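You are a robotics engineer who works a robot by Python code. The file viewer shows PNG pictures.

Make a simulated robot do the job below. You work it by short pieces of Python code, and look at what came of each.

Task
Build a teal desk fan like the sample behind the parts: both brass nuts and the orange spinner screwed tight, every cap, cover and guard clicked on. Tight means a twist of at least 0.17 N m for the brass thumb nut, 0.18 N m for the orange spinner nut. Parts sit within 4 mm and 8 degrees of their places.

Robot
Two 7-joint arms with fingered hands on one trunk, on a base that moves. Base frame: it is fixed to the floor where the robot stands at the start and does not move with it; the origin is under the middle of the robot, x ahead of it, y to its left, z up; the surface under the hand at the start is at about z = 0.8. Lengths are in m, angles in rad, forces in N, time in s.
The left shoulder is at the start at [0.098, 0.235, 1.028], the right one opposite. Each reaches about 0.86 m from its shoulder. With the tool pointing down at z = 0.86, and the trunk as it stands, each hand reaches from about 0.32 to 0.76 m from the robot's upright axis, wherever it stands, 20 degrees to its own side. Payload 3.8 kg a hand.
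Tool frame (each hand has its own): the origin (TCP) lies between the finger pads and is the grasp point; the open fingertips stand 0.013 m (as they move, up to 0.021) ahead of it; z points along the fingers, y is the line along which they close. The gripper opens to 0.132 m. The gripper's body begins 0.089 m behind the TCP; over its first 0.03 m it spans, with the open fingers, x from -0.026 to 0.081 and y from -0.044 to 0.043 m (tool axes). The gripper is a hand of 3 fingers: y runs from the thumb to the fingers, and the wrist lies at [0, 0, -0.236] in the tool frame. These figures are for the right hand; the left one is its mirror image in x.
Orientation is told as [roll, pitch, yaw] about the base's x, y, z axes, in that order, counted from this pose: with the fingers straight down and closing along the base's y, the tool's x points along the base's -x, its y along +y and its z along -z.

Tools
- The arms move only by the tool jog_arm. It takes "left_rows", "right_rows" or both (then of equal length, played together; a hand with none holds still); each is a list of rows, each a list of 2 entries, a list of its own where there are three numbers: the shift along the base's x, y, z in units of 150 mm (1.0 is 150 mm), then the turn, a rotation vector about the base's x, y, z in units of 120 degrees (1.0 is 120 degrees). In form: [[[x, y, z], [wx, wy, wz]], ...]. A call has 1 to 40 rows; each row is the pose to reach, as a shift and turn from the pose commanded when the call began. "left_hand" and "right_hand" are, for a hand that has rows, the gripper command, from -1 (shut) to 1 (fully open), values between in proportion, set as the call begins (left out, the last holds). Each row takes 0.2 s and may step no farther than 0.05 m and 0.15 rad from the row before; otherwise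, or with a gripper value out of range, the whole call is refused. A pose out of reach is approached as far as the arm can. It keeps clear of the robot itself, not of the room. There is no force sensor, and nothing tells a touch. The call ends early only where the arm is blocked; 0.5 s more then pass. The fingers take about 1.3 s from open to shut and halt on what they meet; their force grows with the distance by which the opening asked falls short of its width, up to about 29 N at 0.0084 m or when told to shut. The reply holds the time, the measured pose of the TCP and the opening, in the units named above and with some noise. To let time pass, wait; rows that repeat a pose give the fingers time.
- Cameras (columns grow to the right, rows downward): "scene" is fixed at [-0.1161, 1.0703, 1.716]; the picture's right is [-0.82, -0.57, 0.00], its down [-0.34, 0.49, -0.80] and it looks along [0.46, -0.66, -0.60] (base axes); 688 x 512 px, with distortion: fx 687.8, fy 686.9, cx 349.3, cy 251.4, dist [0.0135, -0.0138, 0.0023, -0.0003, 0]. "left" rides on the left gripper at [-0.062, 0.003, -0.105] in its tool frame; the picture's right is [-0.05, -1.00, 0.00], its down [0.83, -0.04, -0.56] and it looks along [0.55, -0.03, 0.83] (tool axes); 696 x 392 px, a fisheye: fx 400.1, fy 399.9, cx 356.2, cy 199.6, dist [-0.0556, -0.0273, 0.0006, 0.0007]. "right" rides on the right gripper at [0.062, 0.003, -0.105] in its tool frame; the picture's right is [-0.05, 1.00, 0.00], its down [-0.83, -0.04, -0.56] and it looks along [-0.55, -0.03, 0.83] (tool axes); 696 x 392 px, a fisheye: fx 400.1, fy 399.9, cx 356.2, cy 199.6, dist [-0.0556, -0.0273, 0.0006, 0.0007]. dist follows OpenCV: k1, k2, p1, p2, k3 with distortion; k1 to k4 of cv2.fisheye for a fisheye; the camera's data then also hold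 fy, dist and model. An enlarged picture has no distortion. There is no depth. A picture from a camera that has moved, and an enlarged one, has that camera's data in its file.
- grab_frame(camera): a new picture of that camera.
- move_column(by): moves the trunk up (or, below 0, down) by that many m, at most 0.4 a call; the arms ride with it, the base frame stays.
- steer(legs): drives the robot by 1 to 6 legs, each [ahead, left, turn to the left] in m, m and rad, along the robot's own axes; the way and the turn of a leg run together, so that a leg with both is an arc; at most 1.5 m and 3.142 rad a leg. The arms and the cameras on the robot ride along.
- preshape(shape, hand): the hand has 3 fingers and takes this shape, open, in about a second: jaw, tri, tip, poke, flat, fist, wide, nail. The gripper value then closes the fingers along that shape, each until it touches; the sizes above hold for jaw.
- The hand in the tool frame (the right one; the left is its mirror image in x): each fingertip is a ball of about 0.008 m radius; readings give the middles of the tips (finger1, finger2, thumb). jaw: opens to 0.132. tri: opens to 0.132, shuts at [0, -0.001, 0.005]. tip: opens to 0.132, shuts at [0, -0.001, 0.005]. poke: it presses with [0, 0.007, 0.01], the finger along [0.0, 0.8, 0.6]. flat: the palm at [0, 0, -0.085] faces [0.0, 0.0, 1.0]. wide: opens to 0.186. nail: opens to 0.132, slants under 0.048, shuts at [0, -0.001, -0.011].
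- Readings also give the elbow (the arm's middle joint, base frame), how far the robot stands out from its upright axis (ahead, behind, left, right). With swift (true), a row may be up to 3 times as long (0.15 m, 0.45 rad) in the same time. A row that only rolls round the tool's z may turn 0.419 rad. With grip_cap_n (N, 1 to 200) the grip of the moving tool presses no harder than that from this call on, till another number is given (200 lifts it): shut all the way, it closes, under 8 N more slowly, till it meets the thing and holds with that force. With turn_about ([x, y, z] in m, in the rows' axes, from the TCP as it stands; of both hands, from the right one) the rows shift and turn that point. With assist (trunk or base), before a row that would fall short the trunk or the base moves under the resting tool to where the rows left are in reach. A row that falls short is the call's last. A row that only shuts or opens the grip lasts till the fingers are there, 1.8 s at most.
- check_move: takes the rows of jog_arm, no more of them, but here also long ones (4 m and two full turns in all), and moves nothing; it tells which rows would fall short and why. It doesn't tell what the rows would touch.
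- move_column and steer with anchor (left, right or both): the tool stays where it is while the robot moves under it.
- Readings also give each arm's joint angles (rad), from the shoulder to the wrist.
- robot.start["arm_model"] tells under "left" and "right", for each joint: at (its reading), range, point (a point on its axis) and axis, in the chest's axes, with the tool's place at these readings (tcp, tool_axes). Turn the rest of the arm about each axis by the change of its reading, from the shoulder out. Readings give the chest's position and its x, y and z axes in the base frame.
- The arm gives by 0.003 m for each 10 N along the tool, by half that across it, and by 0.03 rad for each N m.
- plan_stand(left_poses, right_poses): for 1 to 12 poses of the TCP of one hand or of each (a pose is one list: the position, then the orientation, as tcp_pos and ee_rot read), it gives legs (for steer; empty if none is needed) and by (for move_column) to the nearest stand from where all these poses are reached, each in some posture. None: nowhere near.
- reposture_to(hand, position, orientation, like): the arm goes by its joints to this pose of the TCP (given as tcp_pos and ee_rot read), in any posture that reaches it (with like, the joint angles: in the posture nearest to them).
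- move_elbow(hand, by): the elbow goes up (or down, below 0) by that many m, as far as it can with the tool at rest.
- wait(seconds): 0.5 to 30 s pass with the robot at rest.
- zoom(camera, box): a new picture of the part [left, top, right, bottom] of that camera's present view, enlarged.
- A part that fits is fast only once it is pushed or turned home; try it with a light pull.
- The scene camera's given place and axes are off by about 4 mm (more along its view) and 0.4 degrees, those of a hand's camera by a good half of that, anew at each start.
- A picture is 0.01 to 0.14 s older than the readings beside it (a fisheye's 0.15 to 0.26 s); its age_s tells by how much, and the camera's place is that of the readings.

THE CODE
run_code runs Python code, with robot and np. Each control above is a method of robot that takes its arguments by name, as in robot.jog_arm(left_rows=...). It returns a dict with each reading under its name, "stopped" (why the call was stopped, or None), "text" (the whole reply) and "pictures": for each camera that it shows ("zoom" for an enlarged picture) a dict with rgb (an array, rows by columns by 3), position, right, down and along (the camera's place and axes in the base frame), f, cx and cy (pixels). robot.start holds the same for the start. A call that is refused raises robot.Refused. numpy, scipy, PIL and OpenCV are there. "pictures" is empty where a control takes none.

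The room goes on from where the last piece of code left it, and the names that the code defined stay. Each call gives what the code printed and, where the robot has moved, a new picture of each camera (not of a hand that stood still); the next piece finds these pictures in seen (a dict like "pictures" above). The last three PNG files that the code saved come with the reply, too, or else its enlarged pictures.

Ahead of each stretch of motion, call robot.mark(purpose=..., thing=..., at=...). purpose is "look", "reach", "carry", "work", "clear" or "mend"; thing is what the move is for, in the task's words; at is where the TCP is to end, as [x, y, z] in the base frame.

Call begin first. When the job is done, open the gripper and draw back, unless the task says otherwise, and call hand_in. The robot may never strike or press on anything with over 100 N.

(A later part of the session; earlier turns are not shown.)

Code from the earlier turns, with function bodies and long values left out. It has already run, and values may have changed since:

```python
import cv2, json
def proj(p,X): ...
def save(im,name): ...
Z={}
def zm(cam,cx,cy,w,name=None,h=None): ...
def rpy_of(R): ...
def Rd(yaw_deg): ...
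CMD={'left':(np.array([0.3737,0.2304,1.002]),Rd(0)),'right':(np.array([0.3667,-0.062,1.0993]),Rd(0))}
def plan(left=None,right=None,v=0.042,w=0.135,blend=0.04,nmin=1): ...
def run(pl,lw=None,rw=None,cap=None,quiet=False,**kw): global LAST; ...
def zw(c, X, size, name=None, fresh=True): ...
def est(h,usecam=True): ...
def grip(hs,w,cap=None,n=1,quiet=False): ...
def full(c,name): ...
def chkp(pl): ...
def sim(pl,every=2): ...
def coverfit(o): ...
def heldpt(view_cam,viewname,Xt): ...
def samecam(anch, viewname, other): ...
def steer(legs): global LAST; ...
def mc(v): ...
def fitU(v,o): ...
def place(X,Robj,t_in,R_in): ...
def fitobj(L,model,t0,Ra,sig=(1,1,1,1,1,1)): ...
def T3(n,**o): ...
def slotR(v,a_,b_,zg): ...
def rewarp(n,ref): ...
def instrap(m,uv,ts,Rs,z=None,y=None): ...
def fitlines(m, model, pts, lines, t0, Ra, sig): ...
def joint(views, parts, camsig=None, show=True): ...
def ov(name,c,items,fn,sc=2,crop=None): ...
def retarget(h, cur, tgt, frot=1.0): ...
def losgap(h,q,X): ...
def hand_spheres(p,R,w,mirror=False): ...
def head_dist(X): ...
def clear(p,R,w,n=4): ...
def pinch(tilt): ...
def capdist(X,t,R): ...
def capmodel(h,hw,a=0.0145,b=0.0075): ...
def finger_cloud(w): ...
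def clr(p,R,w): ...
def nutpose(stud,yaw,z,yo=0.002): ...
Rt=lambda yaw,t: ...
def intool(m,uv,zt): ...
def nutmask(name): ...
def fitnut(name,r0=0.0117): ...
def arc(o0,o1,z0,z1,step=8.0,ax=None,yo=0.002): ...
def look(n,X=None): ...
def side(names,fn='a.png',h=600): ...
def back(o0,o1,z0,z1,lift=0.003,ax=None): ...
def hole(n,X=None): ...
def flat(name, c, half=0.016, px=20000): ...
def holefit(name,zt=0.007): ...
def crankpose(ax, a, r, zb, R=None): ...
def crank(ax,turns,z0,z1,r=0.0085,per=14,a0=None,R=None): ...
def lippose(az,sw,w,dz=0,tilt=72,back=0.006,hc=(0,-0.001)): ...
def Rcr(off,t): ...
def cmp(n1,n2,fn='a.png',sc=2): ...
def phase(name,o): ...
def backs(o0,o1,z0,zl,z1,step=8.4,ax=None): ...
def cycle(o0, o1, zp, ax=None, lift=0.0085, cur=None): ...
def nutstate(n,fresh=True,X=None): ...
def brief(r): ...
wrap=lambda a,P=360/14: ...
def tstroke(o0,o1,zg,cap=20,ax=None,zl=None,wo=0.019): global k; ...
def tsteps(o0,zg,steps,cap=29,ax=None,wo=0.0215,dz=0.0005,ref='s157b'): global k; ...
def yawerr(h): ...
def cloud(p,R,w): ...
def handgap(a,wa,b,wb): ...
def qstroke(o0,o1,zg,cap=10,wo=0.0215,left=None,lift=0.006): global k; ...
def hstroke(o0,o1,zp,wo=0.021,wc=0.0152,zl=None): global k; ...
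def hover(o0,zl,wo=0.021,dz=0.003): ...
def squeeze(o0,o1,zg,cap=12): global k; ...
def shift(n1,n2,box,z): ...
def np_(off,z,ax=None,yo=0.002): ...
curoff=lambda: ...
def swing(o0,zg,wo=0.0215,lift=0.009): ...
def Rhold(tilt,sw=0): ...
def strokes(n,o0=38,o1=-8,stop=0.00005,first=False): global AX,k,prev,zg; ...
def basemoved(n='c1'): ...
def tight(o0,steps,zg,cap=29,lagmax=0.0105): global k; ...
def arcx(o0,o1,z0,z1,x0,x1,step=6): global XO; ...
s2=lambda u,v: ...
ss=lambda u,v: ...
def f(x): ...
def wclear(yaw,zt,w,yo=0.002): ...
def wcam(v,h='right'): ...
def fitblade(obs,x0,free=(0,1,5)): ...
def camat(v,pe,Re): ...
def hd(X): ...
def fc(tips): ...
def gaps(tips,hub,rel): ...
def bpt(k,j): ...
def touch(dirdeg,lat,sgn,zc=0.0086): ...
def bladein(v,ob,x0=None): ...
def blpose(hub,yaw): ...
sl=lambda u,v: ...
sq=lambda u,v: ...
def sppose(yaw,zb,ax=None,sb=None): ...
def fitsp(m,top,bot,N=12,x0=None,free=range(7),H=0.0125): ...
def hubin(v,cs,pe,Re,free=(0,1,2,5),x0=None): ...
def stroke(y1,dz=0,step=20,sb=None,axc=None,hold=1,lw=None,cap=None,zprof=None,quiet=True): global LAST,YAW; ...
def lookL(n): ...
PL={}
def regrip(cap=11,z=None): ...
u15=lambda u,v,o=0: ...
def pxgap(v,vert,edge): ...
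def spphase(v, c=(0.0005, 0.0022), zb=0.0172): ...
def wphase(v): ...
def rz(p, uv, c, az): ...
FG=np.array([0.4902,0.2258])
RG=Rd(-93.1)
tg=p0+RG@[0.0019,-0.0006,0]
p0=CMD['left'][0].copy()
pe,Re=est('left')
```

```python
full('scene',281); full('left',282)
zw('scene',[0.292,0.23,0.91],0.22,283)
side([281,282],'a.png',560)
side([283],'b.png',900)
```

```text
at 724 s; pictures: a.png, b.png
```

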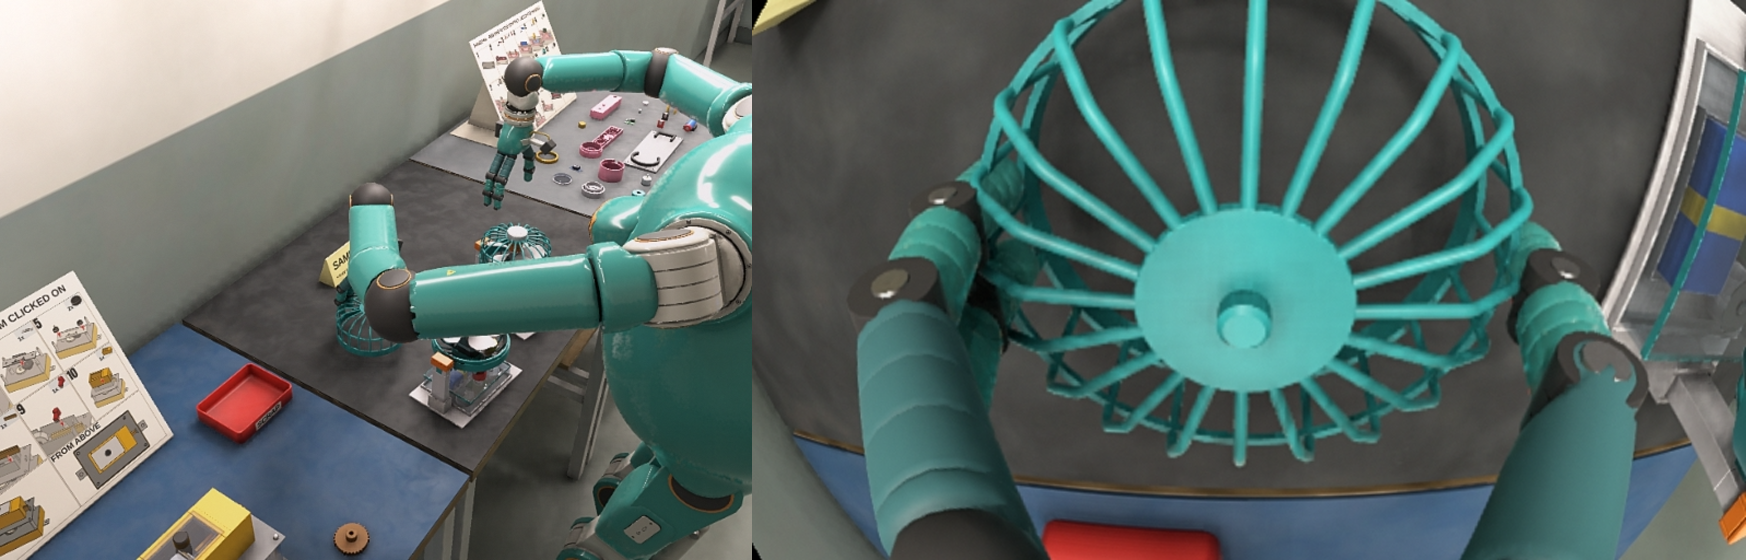

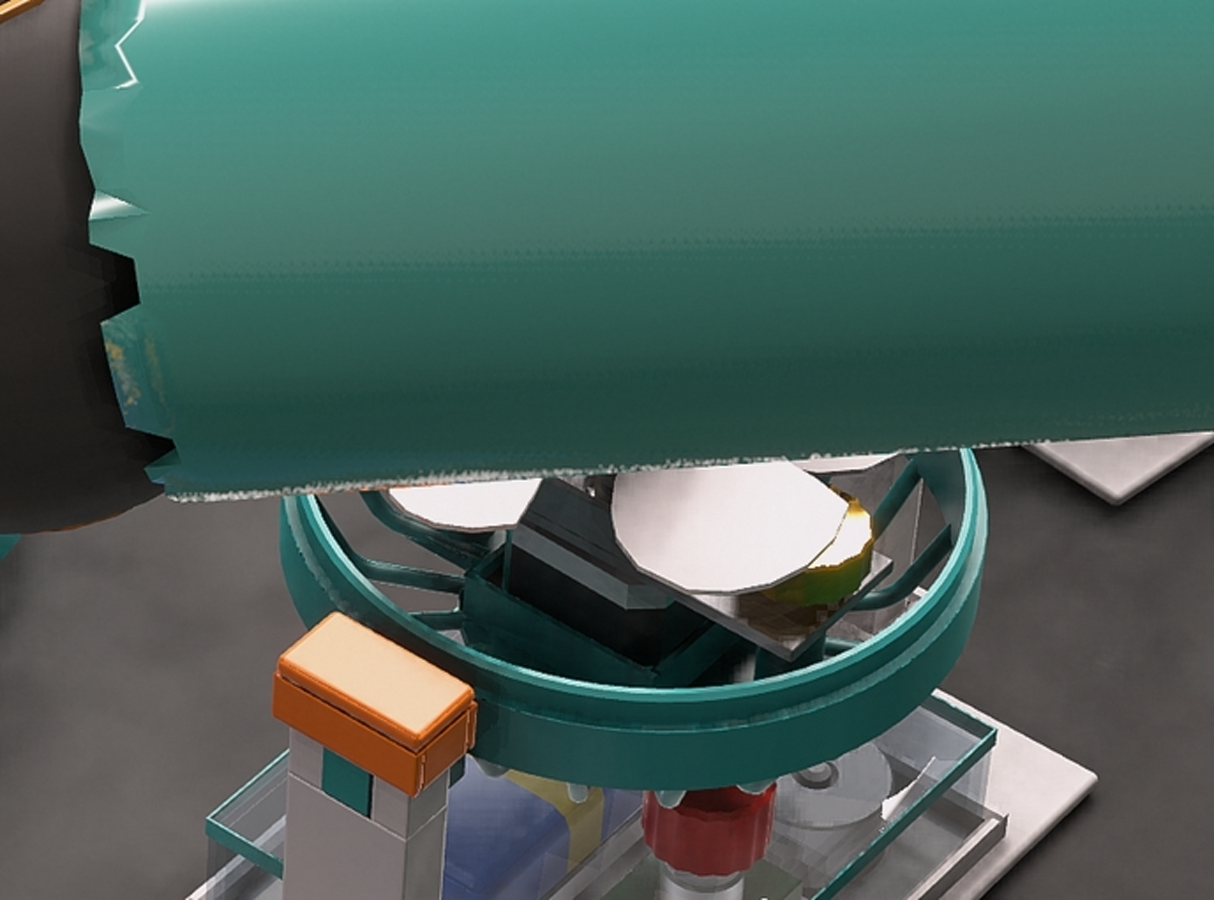

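```python
RG2=Rd(-96.3)
goff=np.array([-0.0003,0.0033,0.0374])
hc=np.array([0.2917,0.2301])
tc=np.r_[hc,0]-RG2@goff-np.array([-0.0015,0.001,0.0015])
print(tc)
wp=[(np.array([0.4912,0.2272,0.94]),RG),(np.array([0.44,0.228,1.010]),Rd(-94.5)),(np.array([tc[0],tc[1],1.010]),RG2),(np.array([tc[0],tc[1],0.979]),RG2)]
pl=plan(left=wp,v=0.03,blend=0.03)
pl['left']+= [pl['left'][-1]]*2
sim(pl,1); chkp(pl)
```

```text
[0.29   0.2298 0.0359]
0  l [0.491 0.227 0.856] el [0.29 0.45 1.12] e0 gap 0.33
1  l [0.491 0.227 0.878] el [0.29 0.45 1.13] e0 gap 0.33
2  l [0.491 0.227 0.906] el [0.29 0.45 1.14] e0 gap 0.33
3  l [0.488 0.227 0.934] el [0.29 0.45 1.16] e0 gap 0.33
4  l [0.476 0.227 0.96 ] el [0.29 0.46 1.17] e0 gap 0.33
5  l [0.46  0.228 0.983] el [0.29 0.47 1.18] e0 gap 0.33
6  l [0.439 0.228 1.003] el [0.28 0.48 1.19] e0 gap 0.33
7  l [0.412 0.228 1.01 ] el [0.27 0.49 1.19] e0 gap 0.33
8  l [0.384 0.229 1.01 ] el [0.26 0.5  1.19] e0 gap 0.33
9  l [0.355 0.229 1.01 ] el [0.26 0.51 1.2 ] e0 gap 0.33
10  l [0.327 0.229 1.01 ] el [0.25 0.51 1.2 ] e0 gap 0.33
11  l [0.299 0.23  1.005] el [0.24 0.52 1.2 ] e0 gap 0.33
12  l [0.29  0.23  0.986] el [0.24 0.52 1.19] e0 gap 0.33
13  l [0.29  0.23  0.979] el [0.24 0.52 1.18] e0 gap 0.33
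14  l [0.29  0.23  0.979] el [0.24 0.52 1.18] e0 gap 0.33
15  l [0.29  0.23  0.979] el [0.24 0.52 1.18] e0 gap 0.33
{'left': [1.34, 1.15, -0.96, 2.37, -1.5, 1.67, -1.74]}
16 rows: every row is in reach
left fingertips at the last pose, as now bent (base frame): [[0.352, 0.211, 0.974], [0.353, 0.235, 0.974], [0.221, 0.238, 0.974]]
at 724 s; pictures: scene
```

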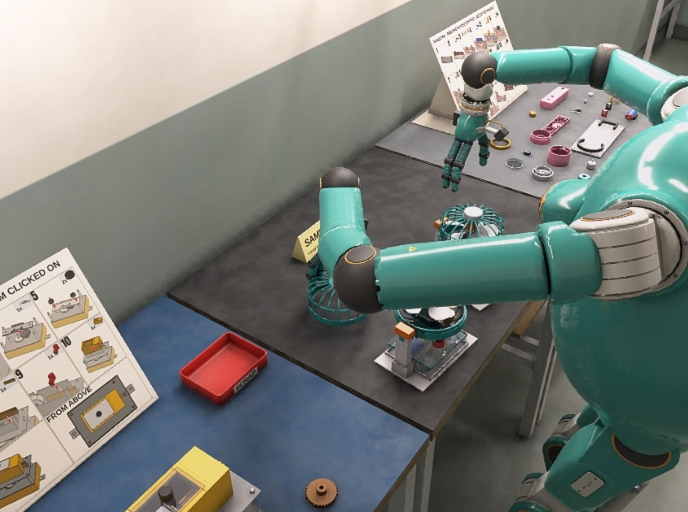

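```python
robot.mark(purpose="carry",thing="front guard",at=[0.290,0.2298,0.938])
r=run(pl)
full('scene',284); full('left',285); PL[285]=est('left'); print(PL[285][0],rpy_of(PL[285][1]))
zw('scene',[0.292,0.23,0.92],0.22,286)
side([285],'a.png',784)
side([286],'b.png',1020)
```

```text
t 727.0 stopped None
  left [0.2877 0.2295 0.9801] err mm [-2.3 -0.3  1.1] rpy [ -0.3   0.  -96.2] rerr [0.001 0.006 0.002] w 0.1212 elbow [0.2386, 0.5247, 1.1833]
     q [1.337, 1.147, -0.948, 2.374, -1.487, 1.682, -1.742] tips [[-0.0122, 0.0652, 0.0074], [0.0123, 0.0637, 0.0076], [0.0011, -0.0662, 0.0063]]
[0.2876 0.2302 0.9815] [-0.0053 -0.0005 -1.6815]
at 727 s; pictures: scene, left, a.png, b.png
```

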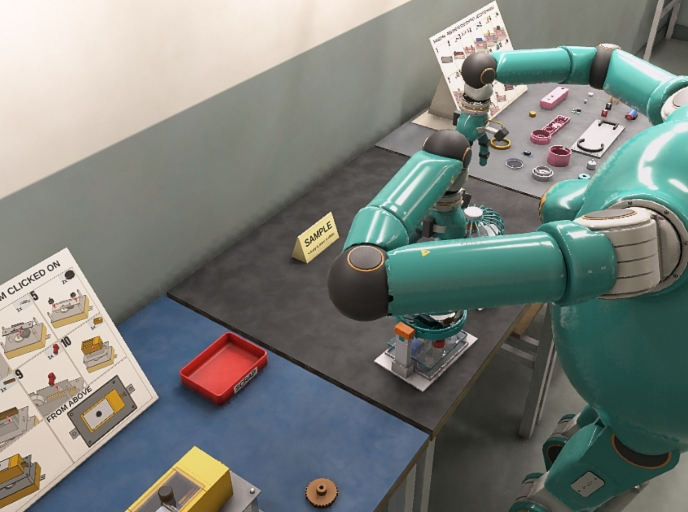

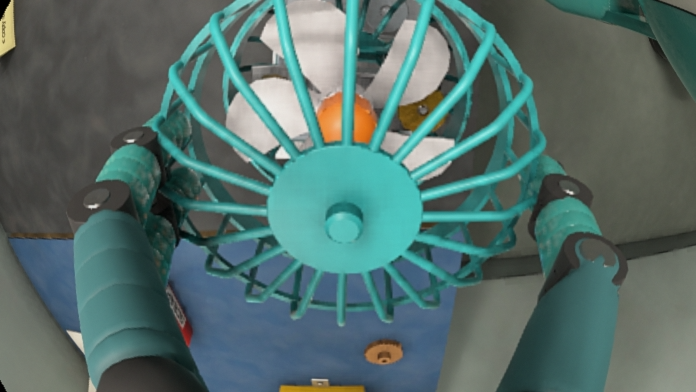

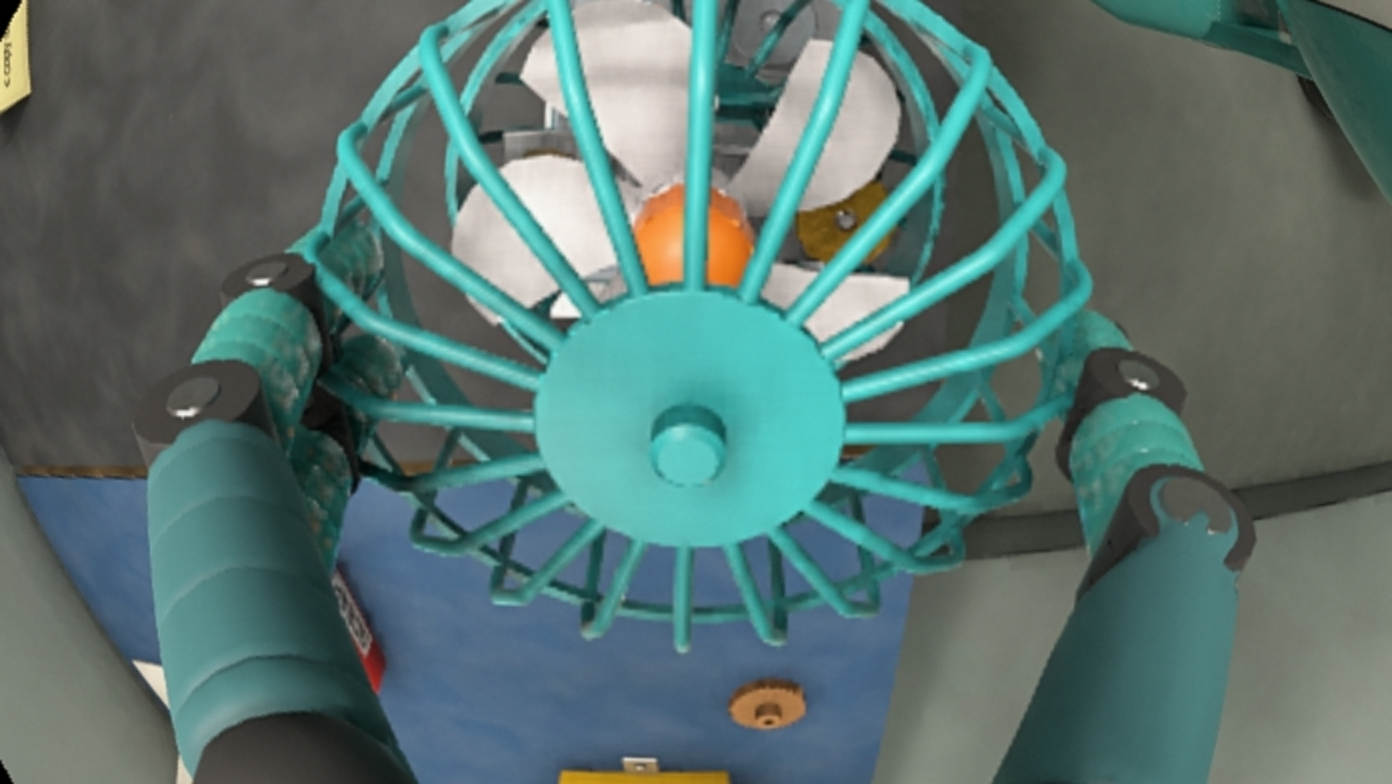

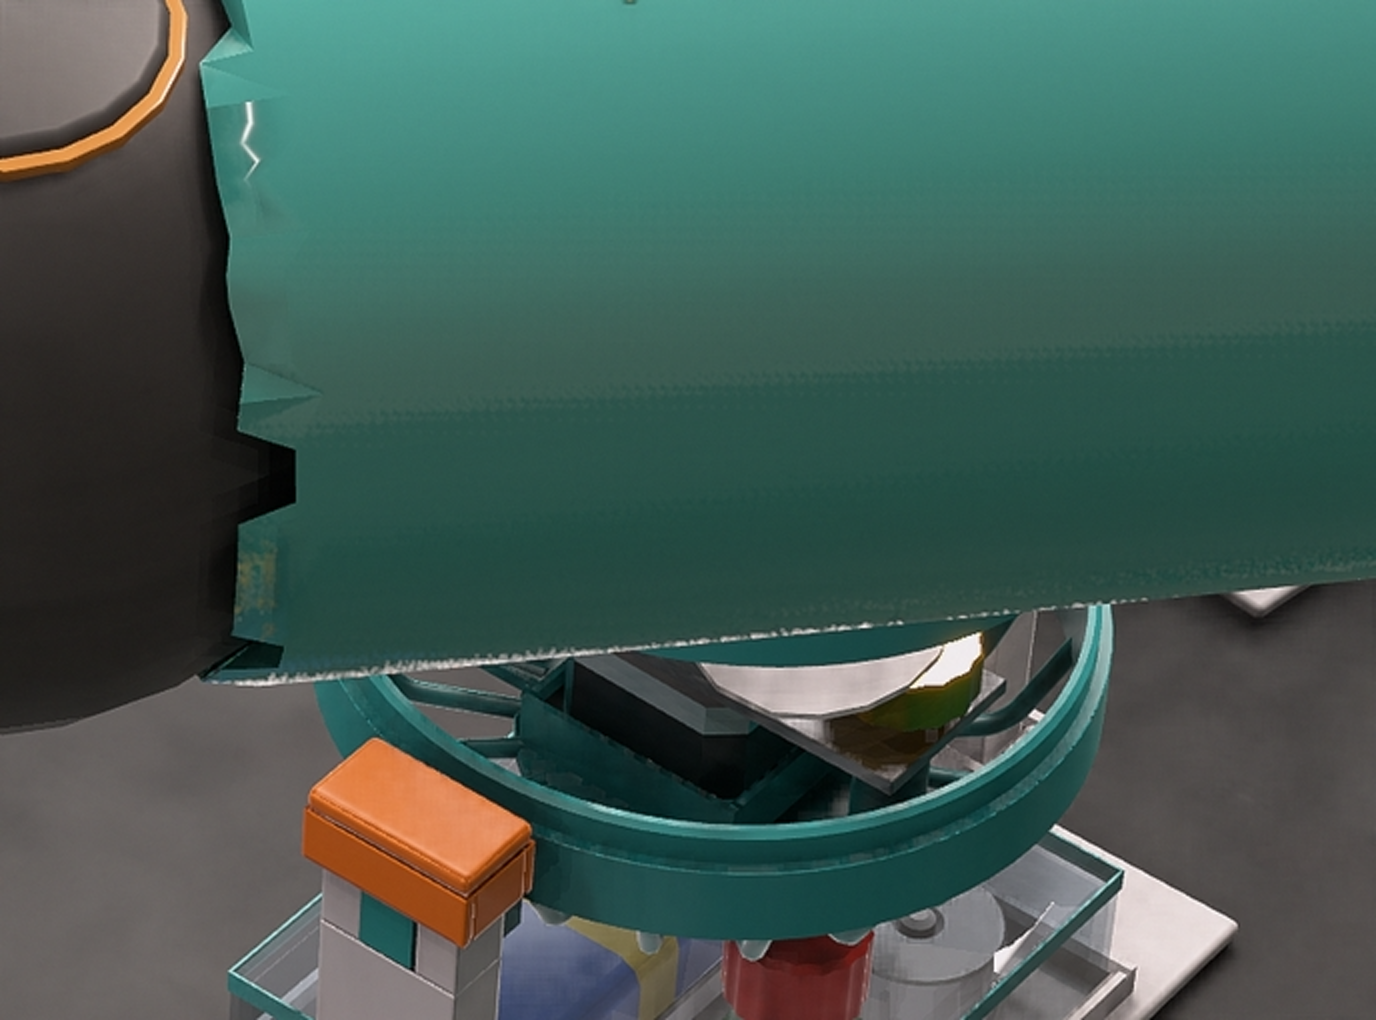

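```python
for n,(u,v) in zip((287,288),((245,100),(455,100))):
    q=zm('left',u,v,200,n); q['cam']='left'
PL[287]=PL[288]=est('left')
def ov(n,circs,h=930,cam_=None):
    q=cam_ or camat(n,*PL[n]); im=cv2.resize(Z[n]['rgb'],(int(Z[n]['rgb'].shape[1]*h/Z[n]['rgb'].shape[0]),h),interpolation=cv2.INTER_CUBIC).copy(); s=h/Z[n]['rgb'].shape[0]
    for c,r_,col in circs:
        t=np.radians(np.arange(0,360,2.5)); X=np.array(c)+r_*np.c_[np.cos(t),np.sin(t),0*t]
        for uv in proj(q,X):
            cv2.circle(im,(int(round((uv[0]+.5)*s-.5)),int(round((uv[1]+.5)*s-.5))),1,col,-1)
    return im
pe,Re=PL[287]; gb=pe+Re@goff
C=[([*hc,0.9088],0.0605,(255,0,0)),([*hc,0.9088],0.058,(255,255,0)),(gb,0.0608,(255,0,255)),(gb+[0,0,0.010],0.0608,(0,0,255))]
save(np.hstack([ov(287,C),ov(288,C)]),'a.png'); side([287,288],'b.png',930); print(gb)
```

```text
[0.2907 0.2295 0.944 ]
at 727 s; pictures: a.png, b.png
```

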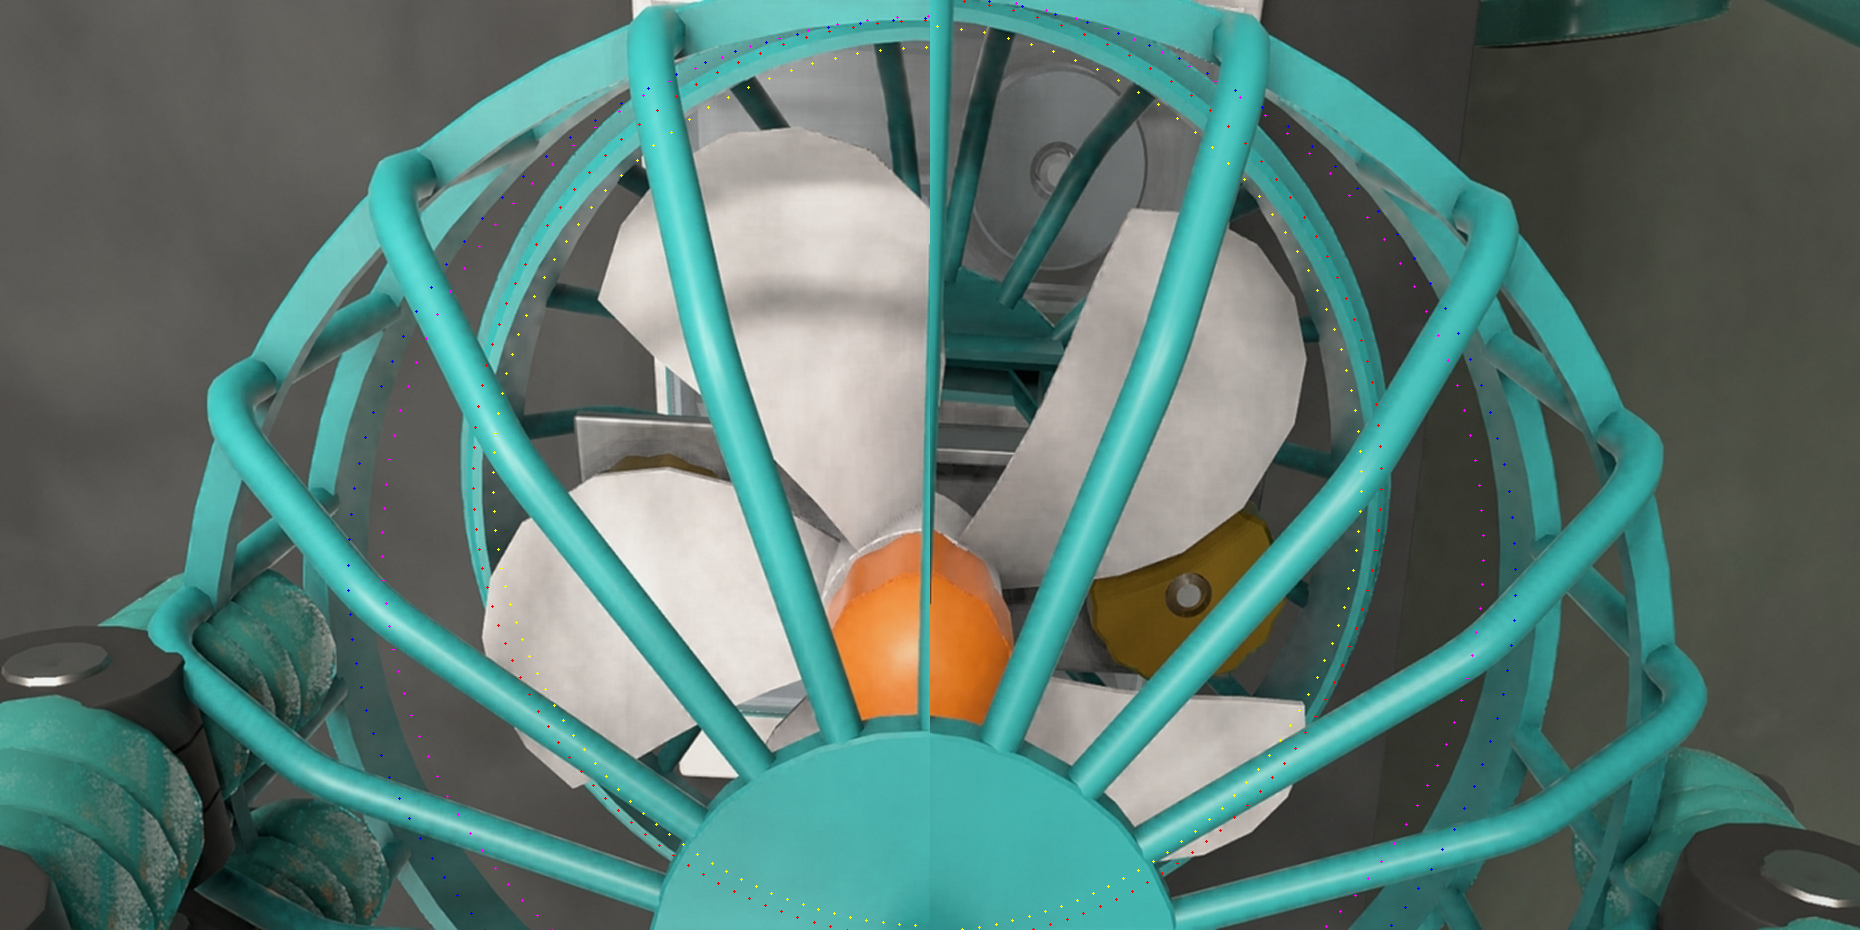

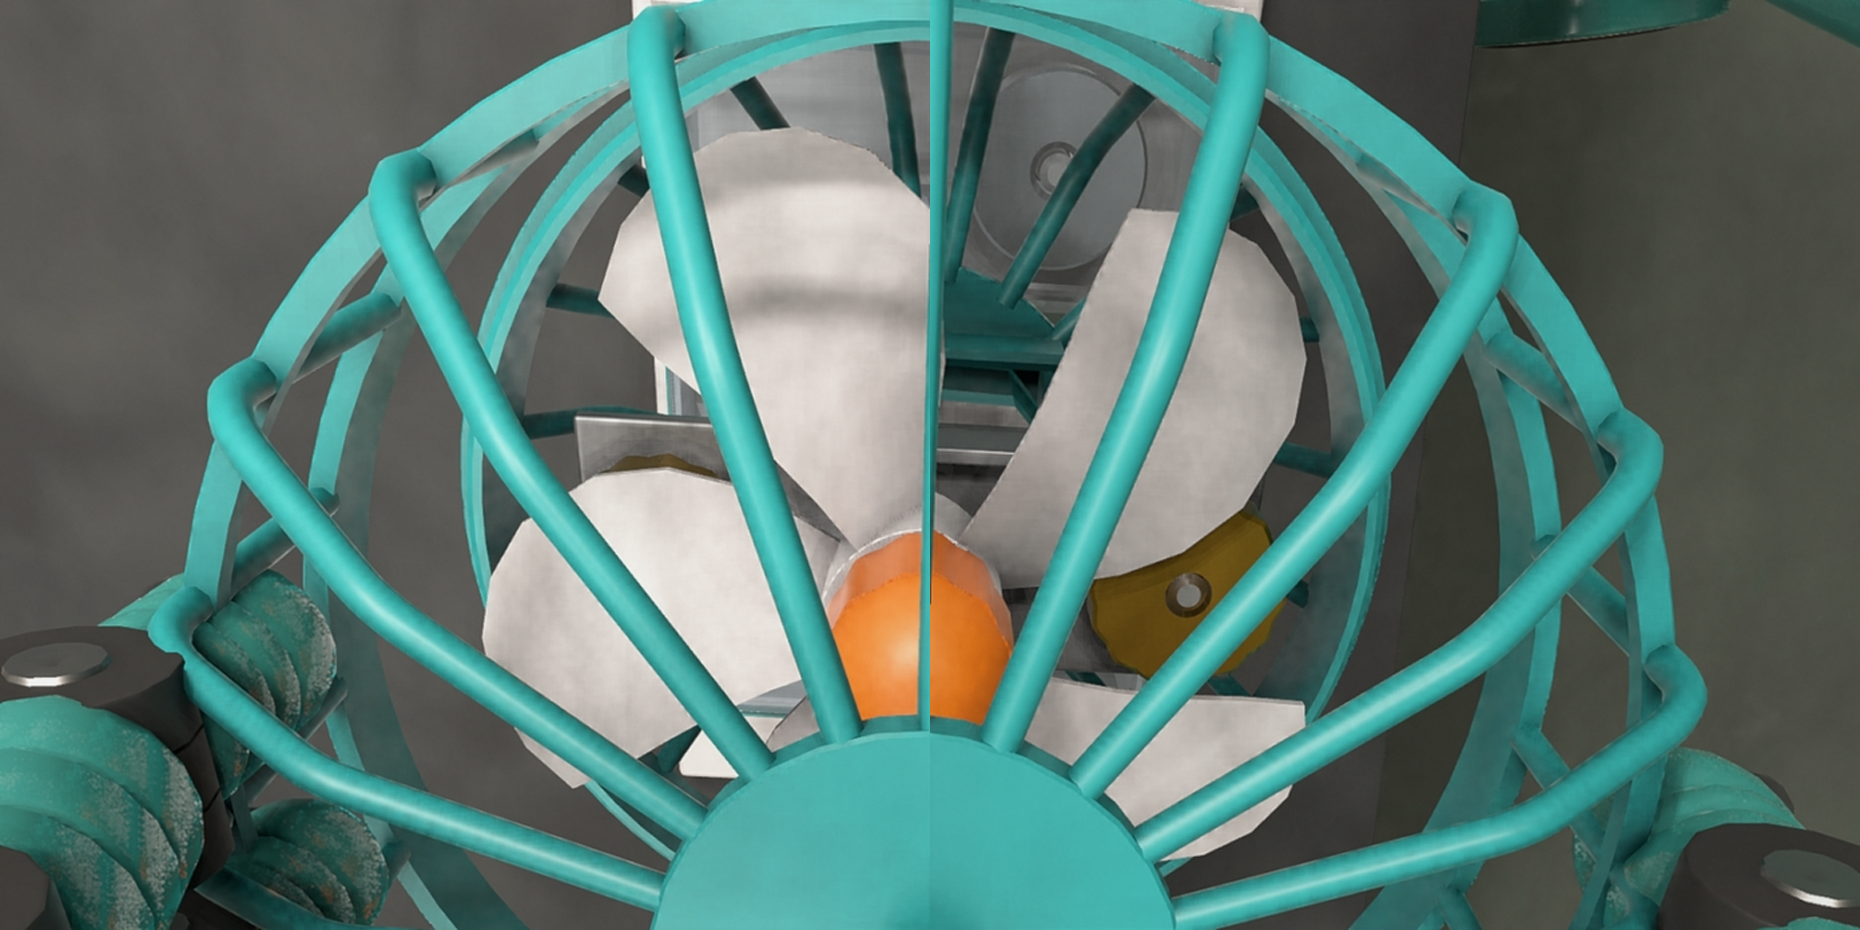

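```python
from scipy.ndimage import map_coordinates
def tealness(im):
    f=im.astype(float); return (f[...,1]+f[...,2]-2*f[...,0])/(f.sum(-1)+30)
def redge(n,q,c,r0,sign,dr=0.003,step=3):
    # sign=+1: teal inside, background outside ; -1: background inside, teal outside
    T=tealness(Z[n]['rgb']); H,W=T.shape; out=[]
    rs=np.arange(r0-dr,r0+dr,0.0001)
    for a in np.arange(0,360,step):
        d=np.array([np.cos(np.radians(a)),np.sin(np.radians(a)),0]); uv=proj(q,np.array(c)+rs[:,None]*d)
        if uv.min()<1 or uv[:,0].max()>W-2 or uv[:,1].max()>H-2: continue
        t=map_coordinates(T,[uv[:,1],uv[:,0]],order=1)
        b=t>0.2
        ch=np.nonzero(b[1:]!=b[:-1])[0]
        if len(ch)==1 and (b[0]==(sign>0)):
            out.append((a,rs[ch[0]]+0.00005,(uv[ch[0]]+uv[ch[0]+1])/2))
    return out
def fitedges(E,tol=0.0004):
    a=np.radians([e[0] for e in E]); r_=np.array([e[1] for e in E]); A=np.c_[np.cos(a),np.sin(a),np.ones(len(a))]
    best=None; rng=np.random.default_rng(0)
    for _ in range(500):
        i=rng.choice(len(a),3,replace=False)
        try: x=np.linalg.solve(A[i],r_[i])
        except: continue
        m=np.abs(A@x-r_)<tol
        if best is None or m.sum()>best.sum(): best=m
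    x=np.linalg.lstsq(A[best],r_[best],rcond=None)[0]
    print('dx,dy,r mm',np.round(x*1000,2),'n',best.sum(),'/',len(a),'angles',np.degrees(a[best]).round().astype(int).tolist(),'rms',np.std(A[best]@x-r_[best])*1000)
    return x,best
def ringfit(ns,c,r0,sign,dr=0.003,show=None):
    E=[];I=[]
    for n in ns:
        e=redge(n,camat(n,*PL[n]),c,r0,sign,dr); E+=e; I+=[n]*len(e)
    x,b=fitedges(E)
    if show is not None:
        for e,n,k in zip(E,I,b):
            s=930/Z[n]['rgb'].shape[0]; cv2.circle(show[n],(int((e[2][0]+.5)*s),int((e[2][1]+.5)*s)),3,(255,0,0) if k else (255,255,0),-1)
    return x
show={n:ov(n,[]) for n in (287,288)}
xa=ringfit((287,288),[*hc,0.9015],0.0627,+1,0.0025,show)
xb=ringfit((287,288),gb,0.0615,-1,0.002,show)
save(np.hstack([show[287],show[288]]),'a.png')
```

```text
dx,dy,r mm [ 0.28  0.68 63.98] n 28 / 33 angles [30, 303, 306, 309, 312, 315, 318, 321, 324, 342, 345, 135, 156, 159, 171, 174, 180, 183, 198, 201, 204, 207, 210, 213, 216, 219, 222, 225] rms 0.09648454671858661
dx,dy,r mm [ 0.13 -0.34 62.99] n 20 / 29 angles [3, 9, 24, 27, 30, 309, 312, 345, 159, 162, 165, 168, 171, 186, 189, 192, 216, 219, 222, 225] rms 0.20968643199397796
at 727 s; pictures: a.png
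```

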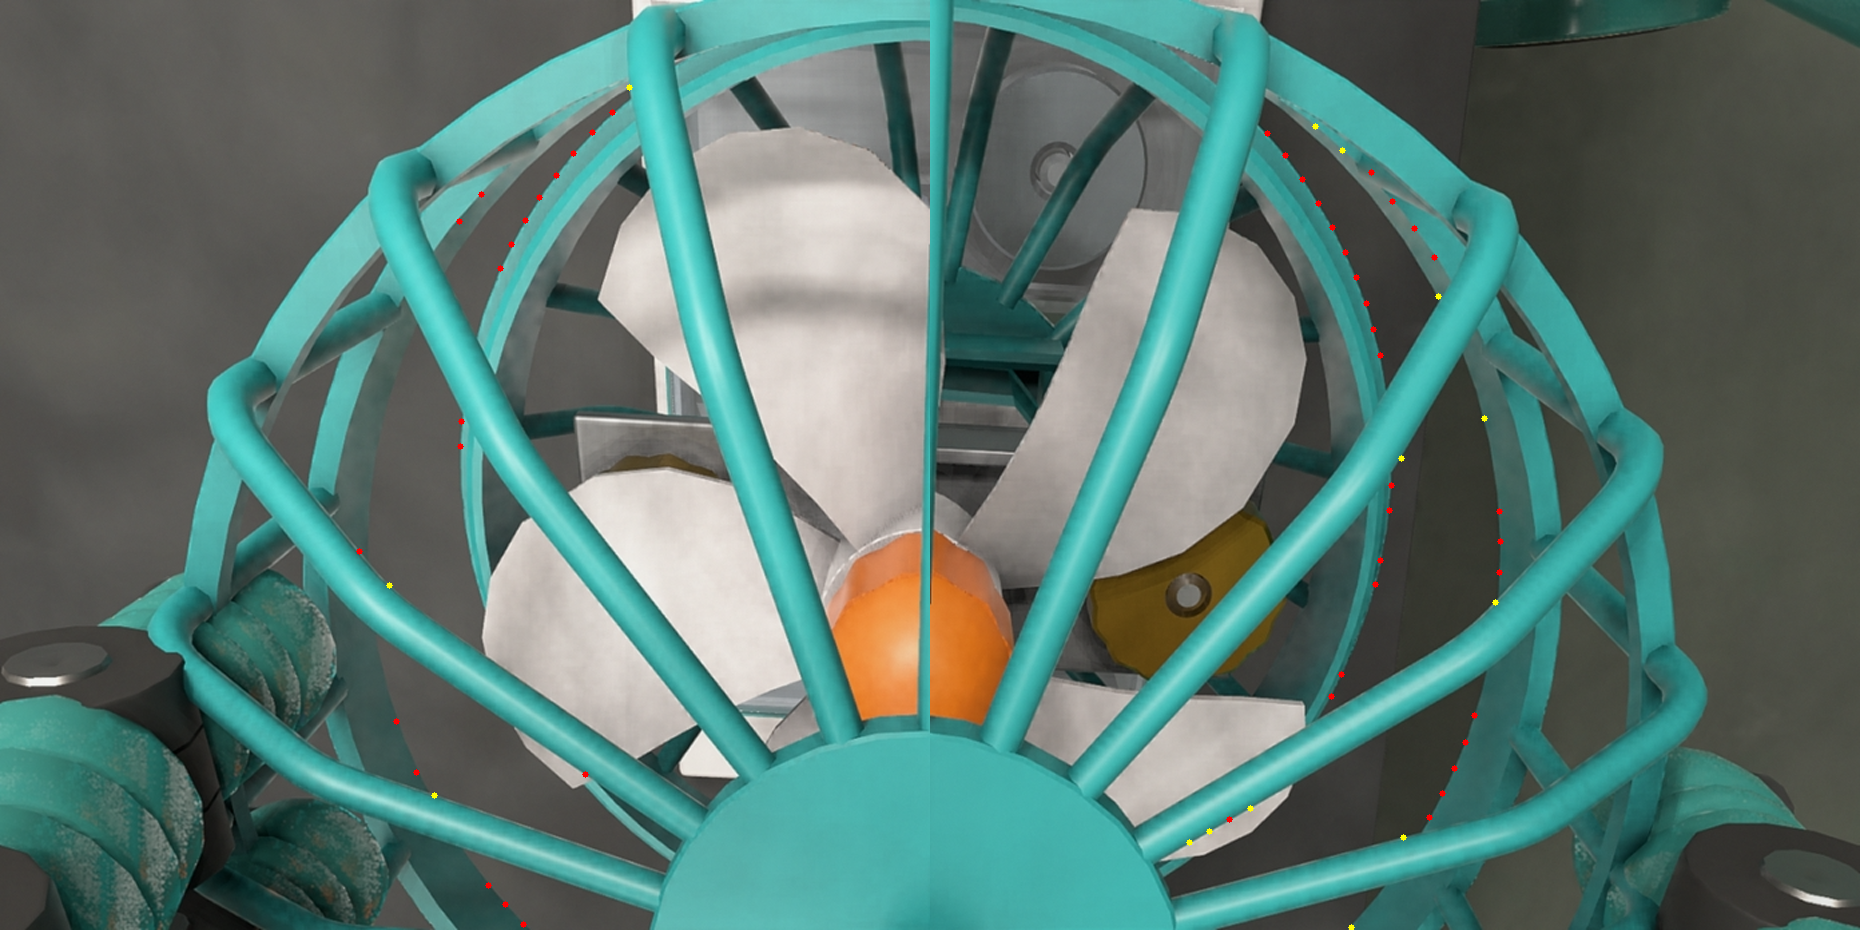

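```python
p0=CMD['left'][0].copy(); p1=p0+[0.0012,0.0018,-0.008]; p2=p0+[0.0012,0.0018,-0.028]
pl=plan(left=[(p1,RG2),(p2,RG2)],v=0.009,blend=0.004); pl['left']+=[pl['left'][-1]]*2
r=run(pl)
for n,(u,v) in zip((289,290),((245,100),(455,100))):
    q=zm('left',u,v,200,n); q['cam']='left'
PL[289]=PL[290]=est('left'); pe,Re=PL[289]; gb=pe+Re@goff; print(pe,gb)
zw('scene',[0.292,0.25,0.90],0.17,291)
show={n:ov(n,[]) for n in (289,290)}
xa=ringfit((289,290),[*hc,0.9015],0.0635,+1,0.002,show)
xb=ringfit((289,290),gb,0.0628,-1,0.002,show)
save(np.hstack([show[289],show[290]]),'a.png'); side([291],'b.png',1020)
```

```text
t 728.7 stopped None
  left [0.2902 0.2319 0.9526] err mm [-1.   0.3  1.6] rpy [ -0.5   0.  -96.5] rerr [ 0.001  0.008 -0.003] w 0.1212 elbow [0.2411, 0.5258, 1.1659]
     q [1.274, 1.133, -0.991, 2.37, -1.581, 1.651, -1.758] tips [[-0.0122, 0.0652, 0.0074], [0.0123, 0.0637, 0.0076], [0.0011, -0.0662, 0.0063]]
[0.2897 0.232  0.9521] [0.2927 0.2313 0.9146]
dx,dy,r mm [ 0.18  1.89 64.36] n 17 / 22 angles [3, 333, 336, 339, 342, 345, 138, 153, 156, 159, 162, 165, 177, 180, 183, 186, 201] rms 0.13677403603540572
dx,dy,r mm [-0.06  1.   62.67] n 18 / 20 angles [0, 3, 6, 9, 21, 24, 27, 357, 147, 159, 162, 165, 168, 171, 174, 183, 186, 189] rms 0.09588633023391573
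at 729 s; pictures: scene, left, a.png, b.png
```

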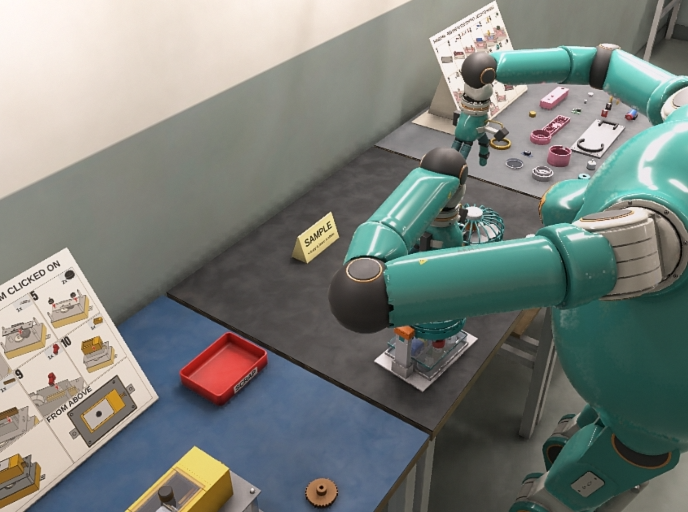

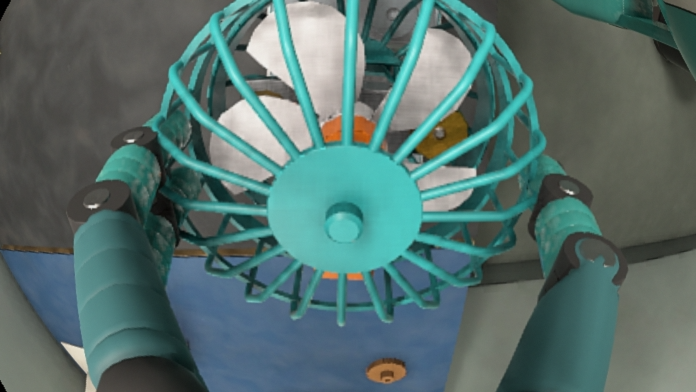

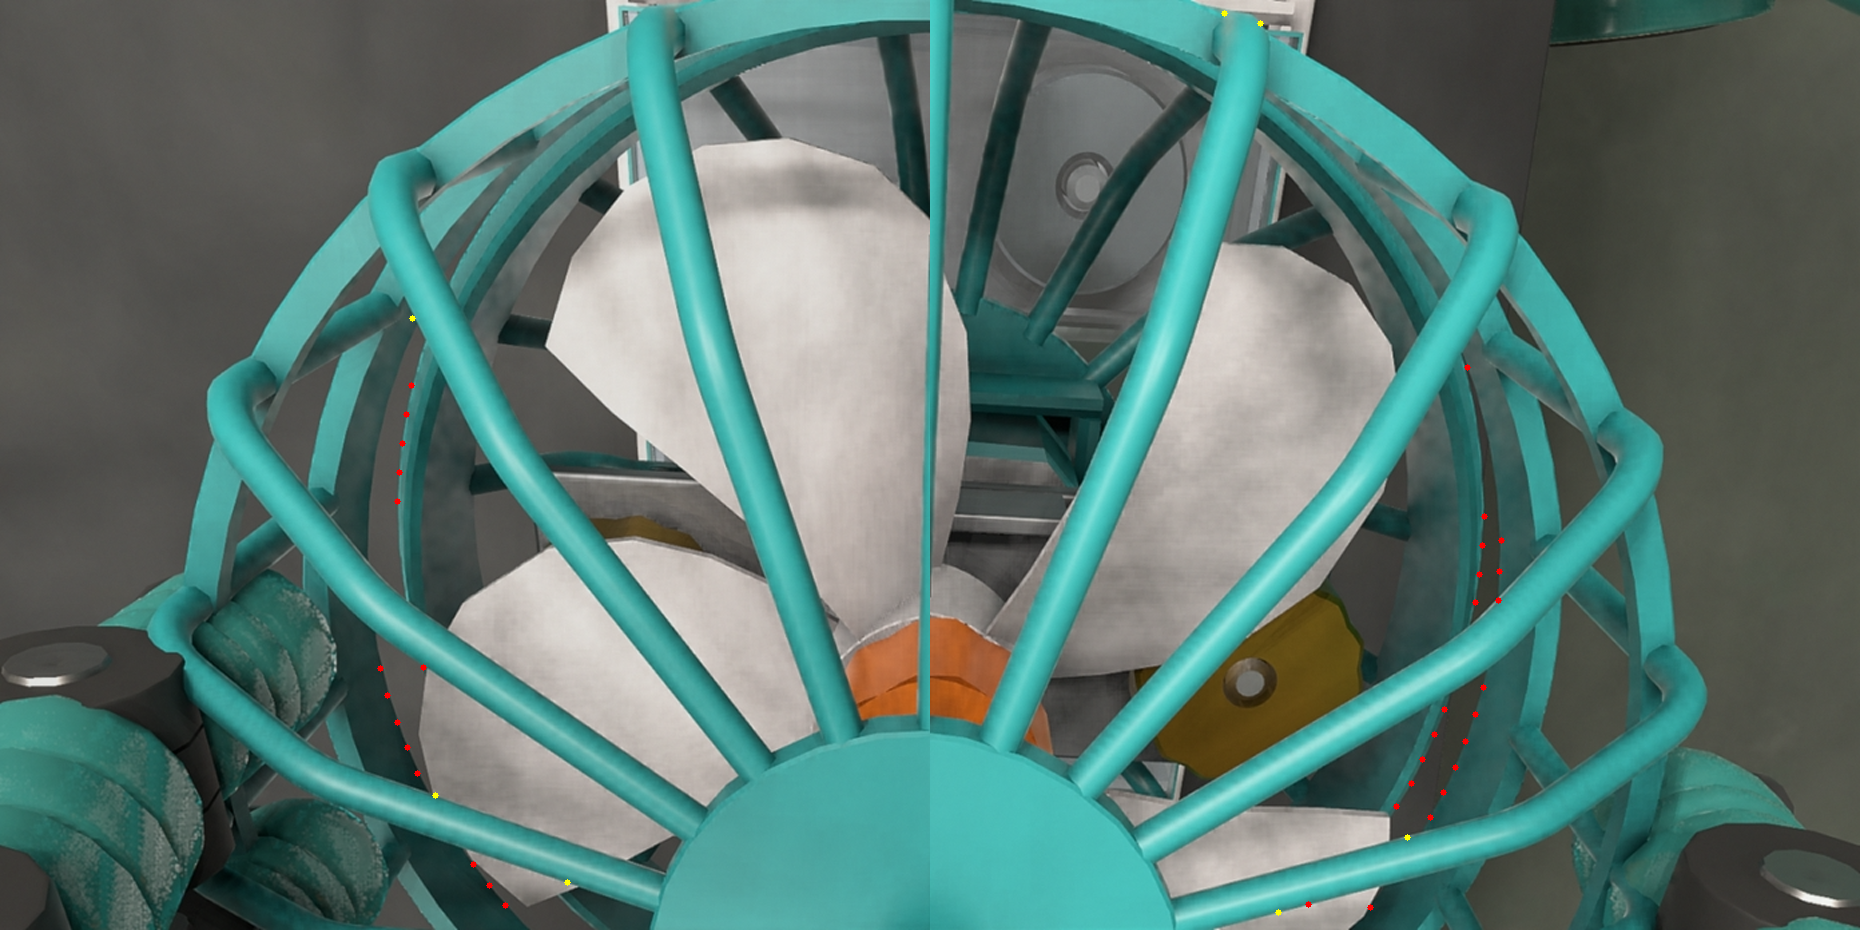

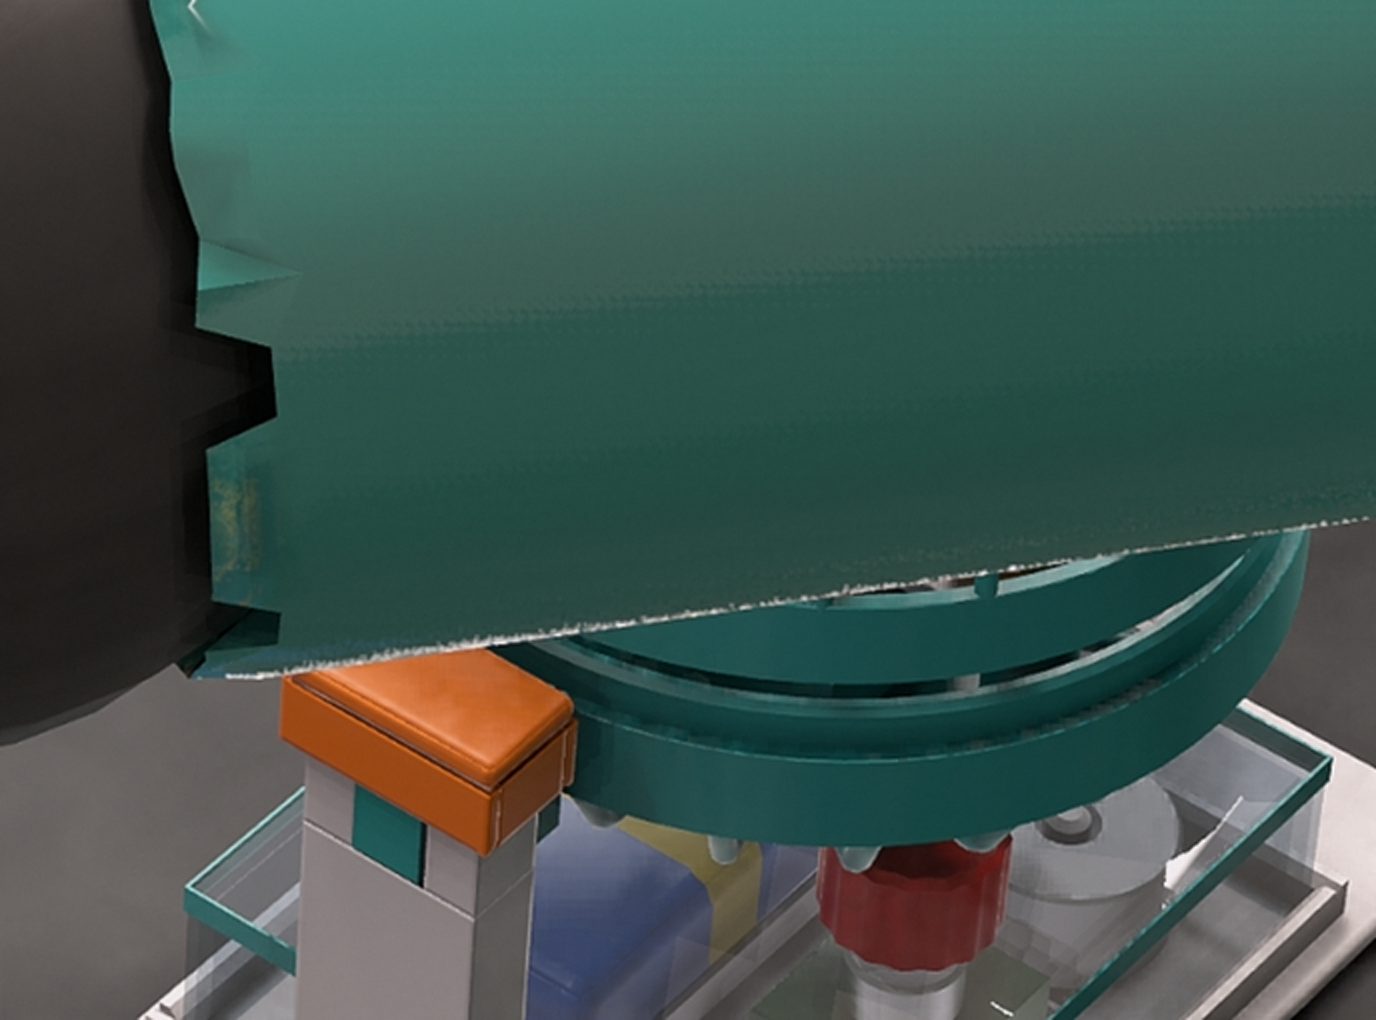

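```python
def ringfit(ns,c,r0,sign,dr=0.003,show=None,step=1,tol=0.0003):
    E=[];I=[]
    for n in ns:
        e=redge(n,camat(n,*PL[n]),c,r0,sign,dr,step); E+=e; I+=[n]*len(e)
    x,b=fitedges(E,tol)
    if show is not None:
        for e,n,k in zip(E,I,b):
            s=930/Z[n]['rgb'].shape[0]; cv2.circle(show[n],(int((e[2][0]+.5)*s),int((e[2][1]+.5)*s)),2,(255,0,0) if k else (255,255,0),-1)
    return x
gb1=PL[287][0]+PL[287][1]@goff
show={n:ov(n,[]) for n in (287,288)}
xa=ringfit((287,288),[0.292,0.2308,0.9015],0.064,+1,0.001,show)
xb=ringfit((287,288),gb1,0.0628,-1,0.001,show)
save(np.hstack([show[287],show[288]]),'a.png')
q=zm('left',350,45,90,292); q['cam']='left'; q=zm('left',345,290,130,293); q['cam']='left'; PL[292]=PL[293]=PL[289]
C=[([0.292,0.2308,0.9088],0.0605,(255,0,0)),([0.292,0.2308,0.9088],0.059,(255,255,0)),(gb,0.0628,(255,0,255))]
save(np.hstack([ov(292,C),ov(293,C)]),'b.png')
```

```text
dx,dy,r mm [ 0.06  0.19 64.11] n 123 / 134 angles [0, 1, 2, 27, 28, 300, 301, 302, 303, 304, 305, 306, 307, 308, 309, 310, 311, 312, 313, 314, 315, 316, 317, 318, 319, 320, 321, 322, 323, 324, 325, 326, 327, 328, 329, 330, 340, 341, 342, 343, 344, 345, 346, 347, 348, 349, 350, 351, 352, 353, 354, 355, 356, 357, 358, 359, 135, 136, 137, 155, 156, 157, 158, 159, 160, 161, 162, 163, 164, 165, 166, 167, 168, 169, 170, 171, 172, 173, 174, 175, 176, 177, 178, 179, 180, 181, 182, 183, 184, 185, 196, 197, 198, 199, 200, 201, 202, 203, 204, 205, 206, 207, 208, 209, 210, 211, 212, 213, 214, 215, 216, 217, 218, 219, 220, 221, 222, 223, 224, 225, 226, 233, 234] rms 0.0762519831410593
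dx,dy,r mm [ 0.11  0.3  62.85] n 69 / 97 angles [4, 7, 8, 9, 10, 11, 20, 21, 22, 23, 24, 25, 26, 27, 28, 29, 30, 294, 295, 296, 297, 302, 316, 145, 146, 147, 148, 157, 158, 159, 160, 161, 162, 163, 164, 165, 166, 167, 168, 169, 170, 171, 172, 173, 174, 175, 184, 185, 186, 187, 188, 189, 190, 191, 192, 193, 194, 196, 201, 226, 227, 228, 229, 230, 231, 232, 233, 234, 235] rms 0.1360564921751883
at 729 s; pictures: a.png, b.png
```

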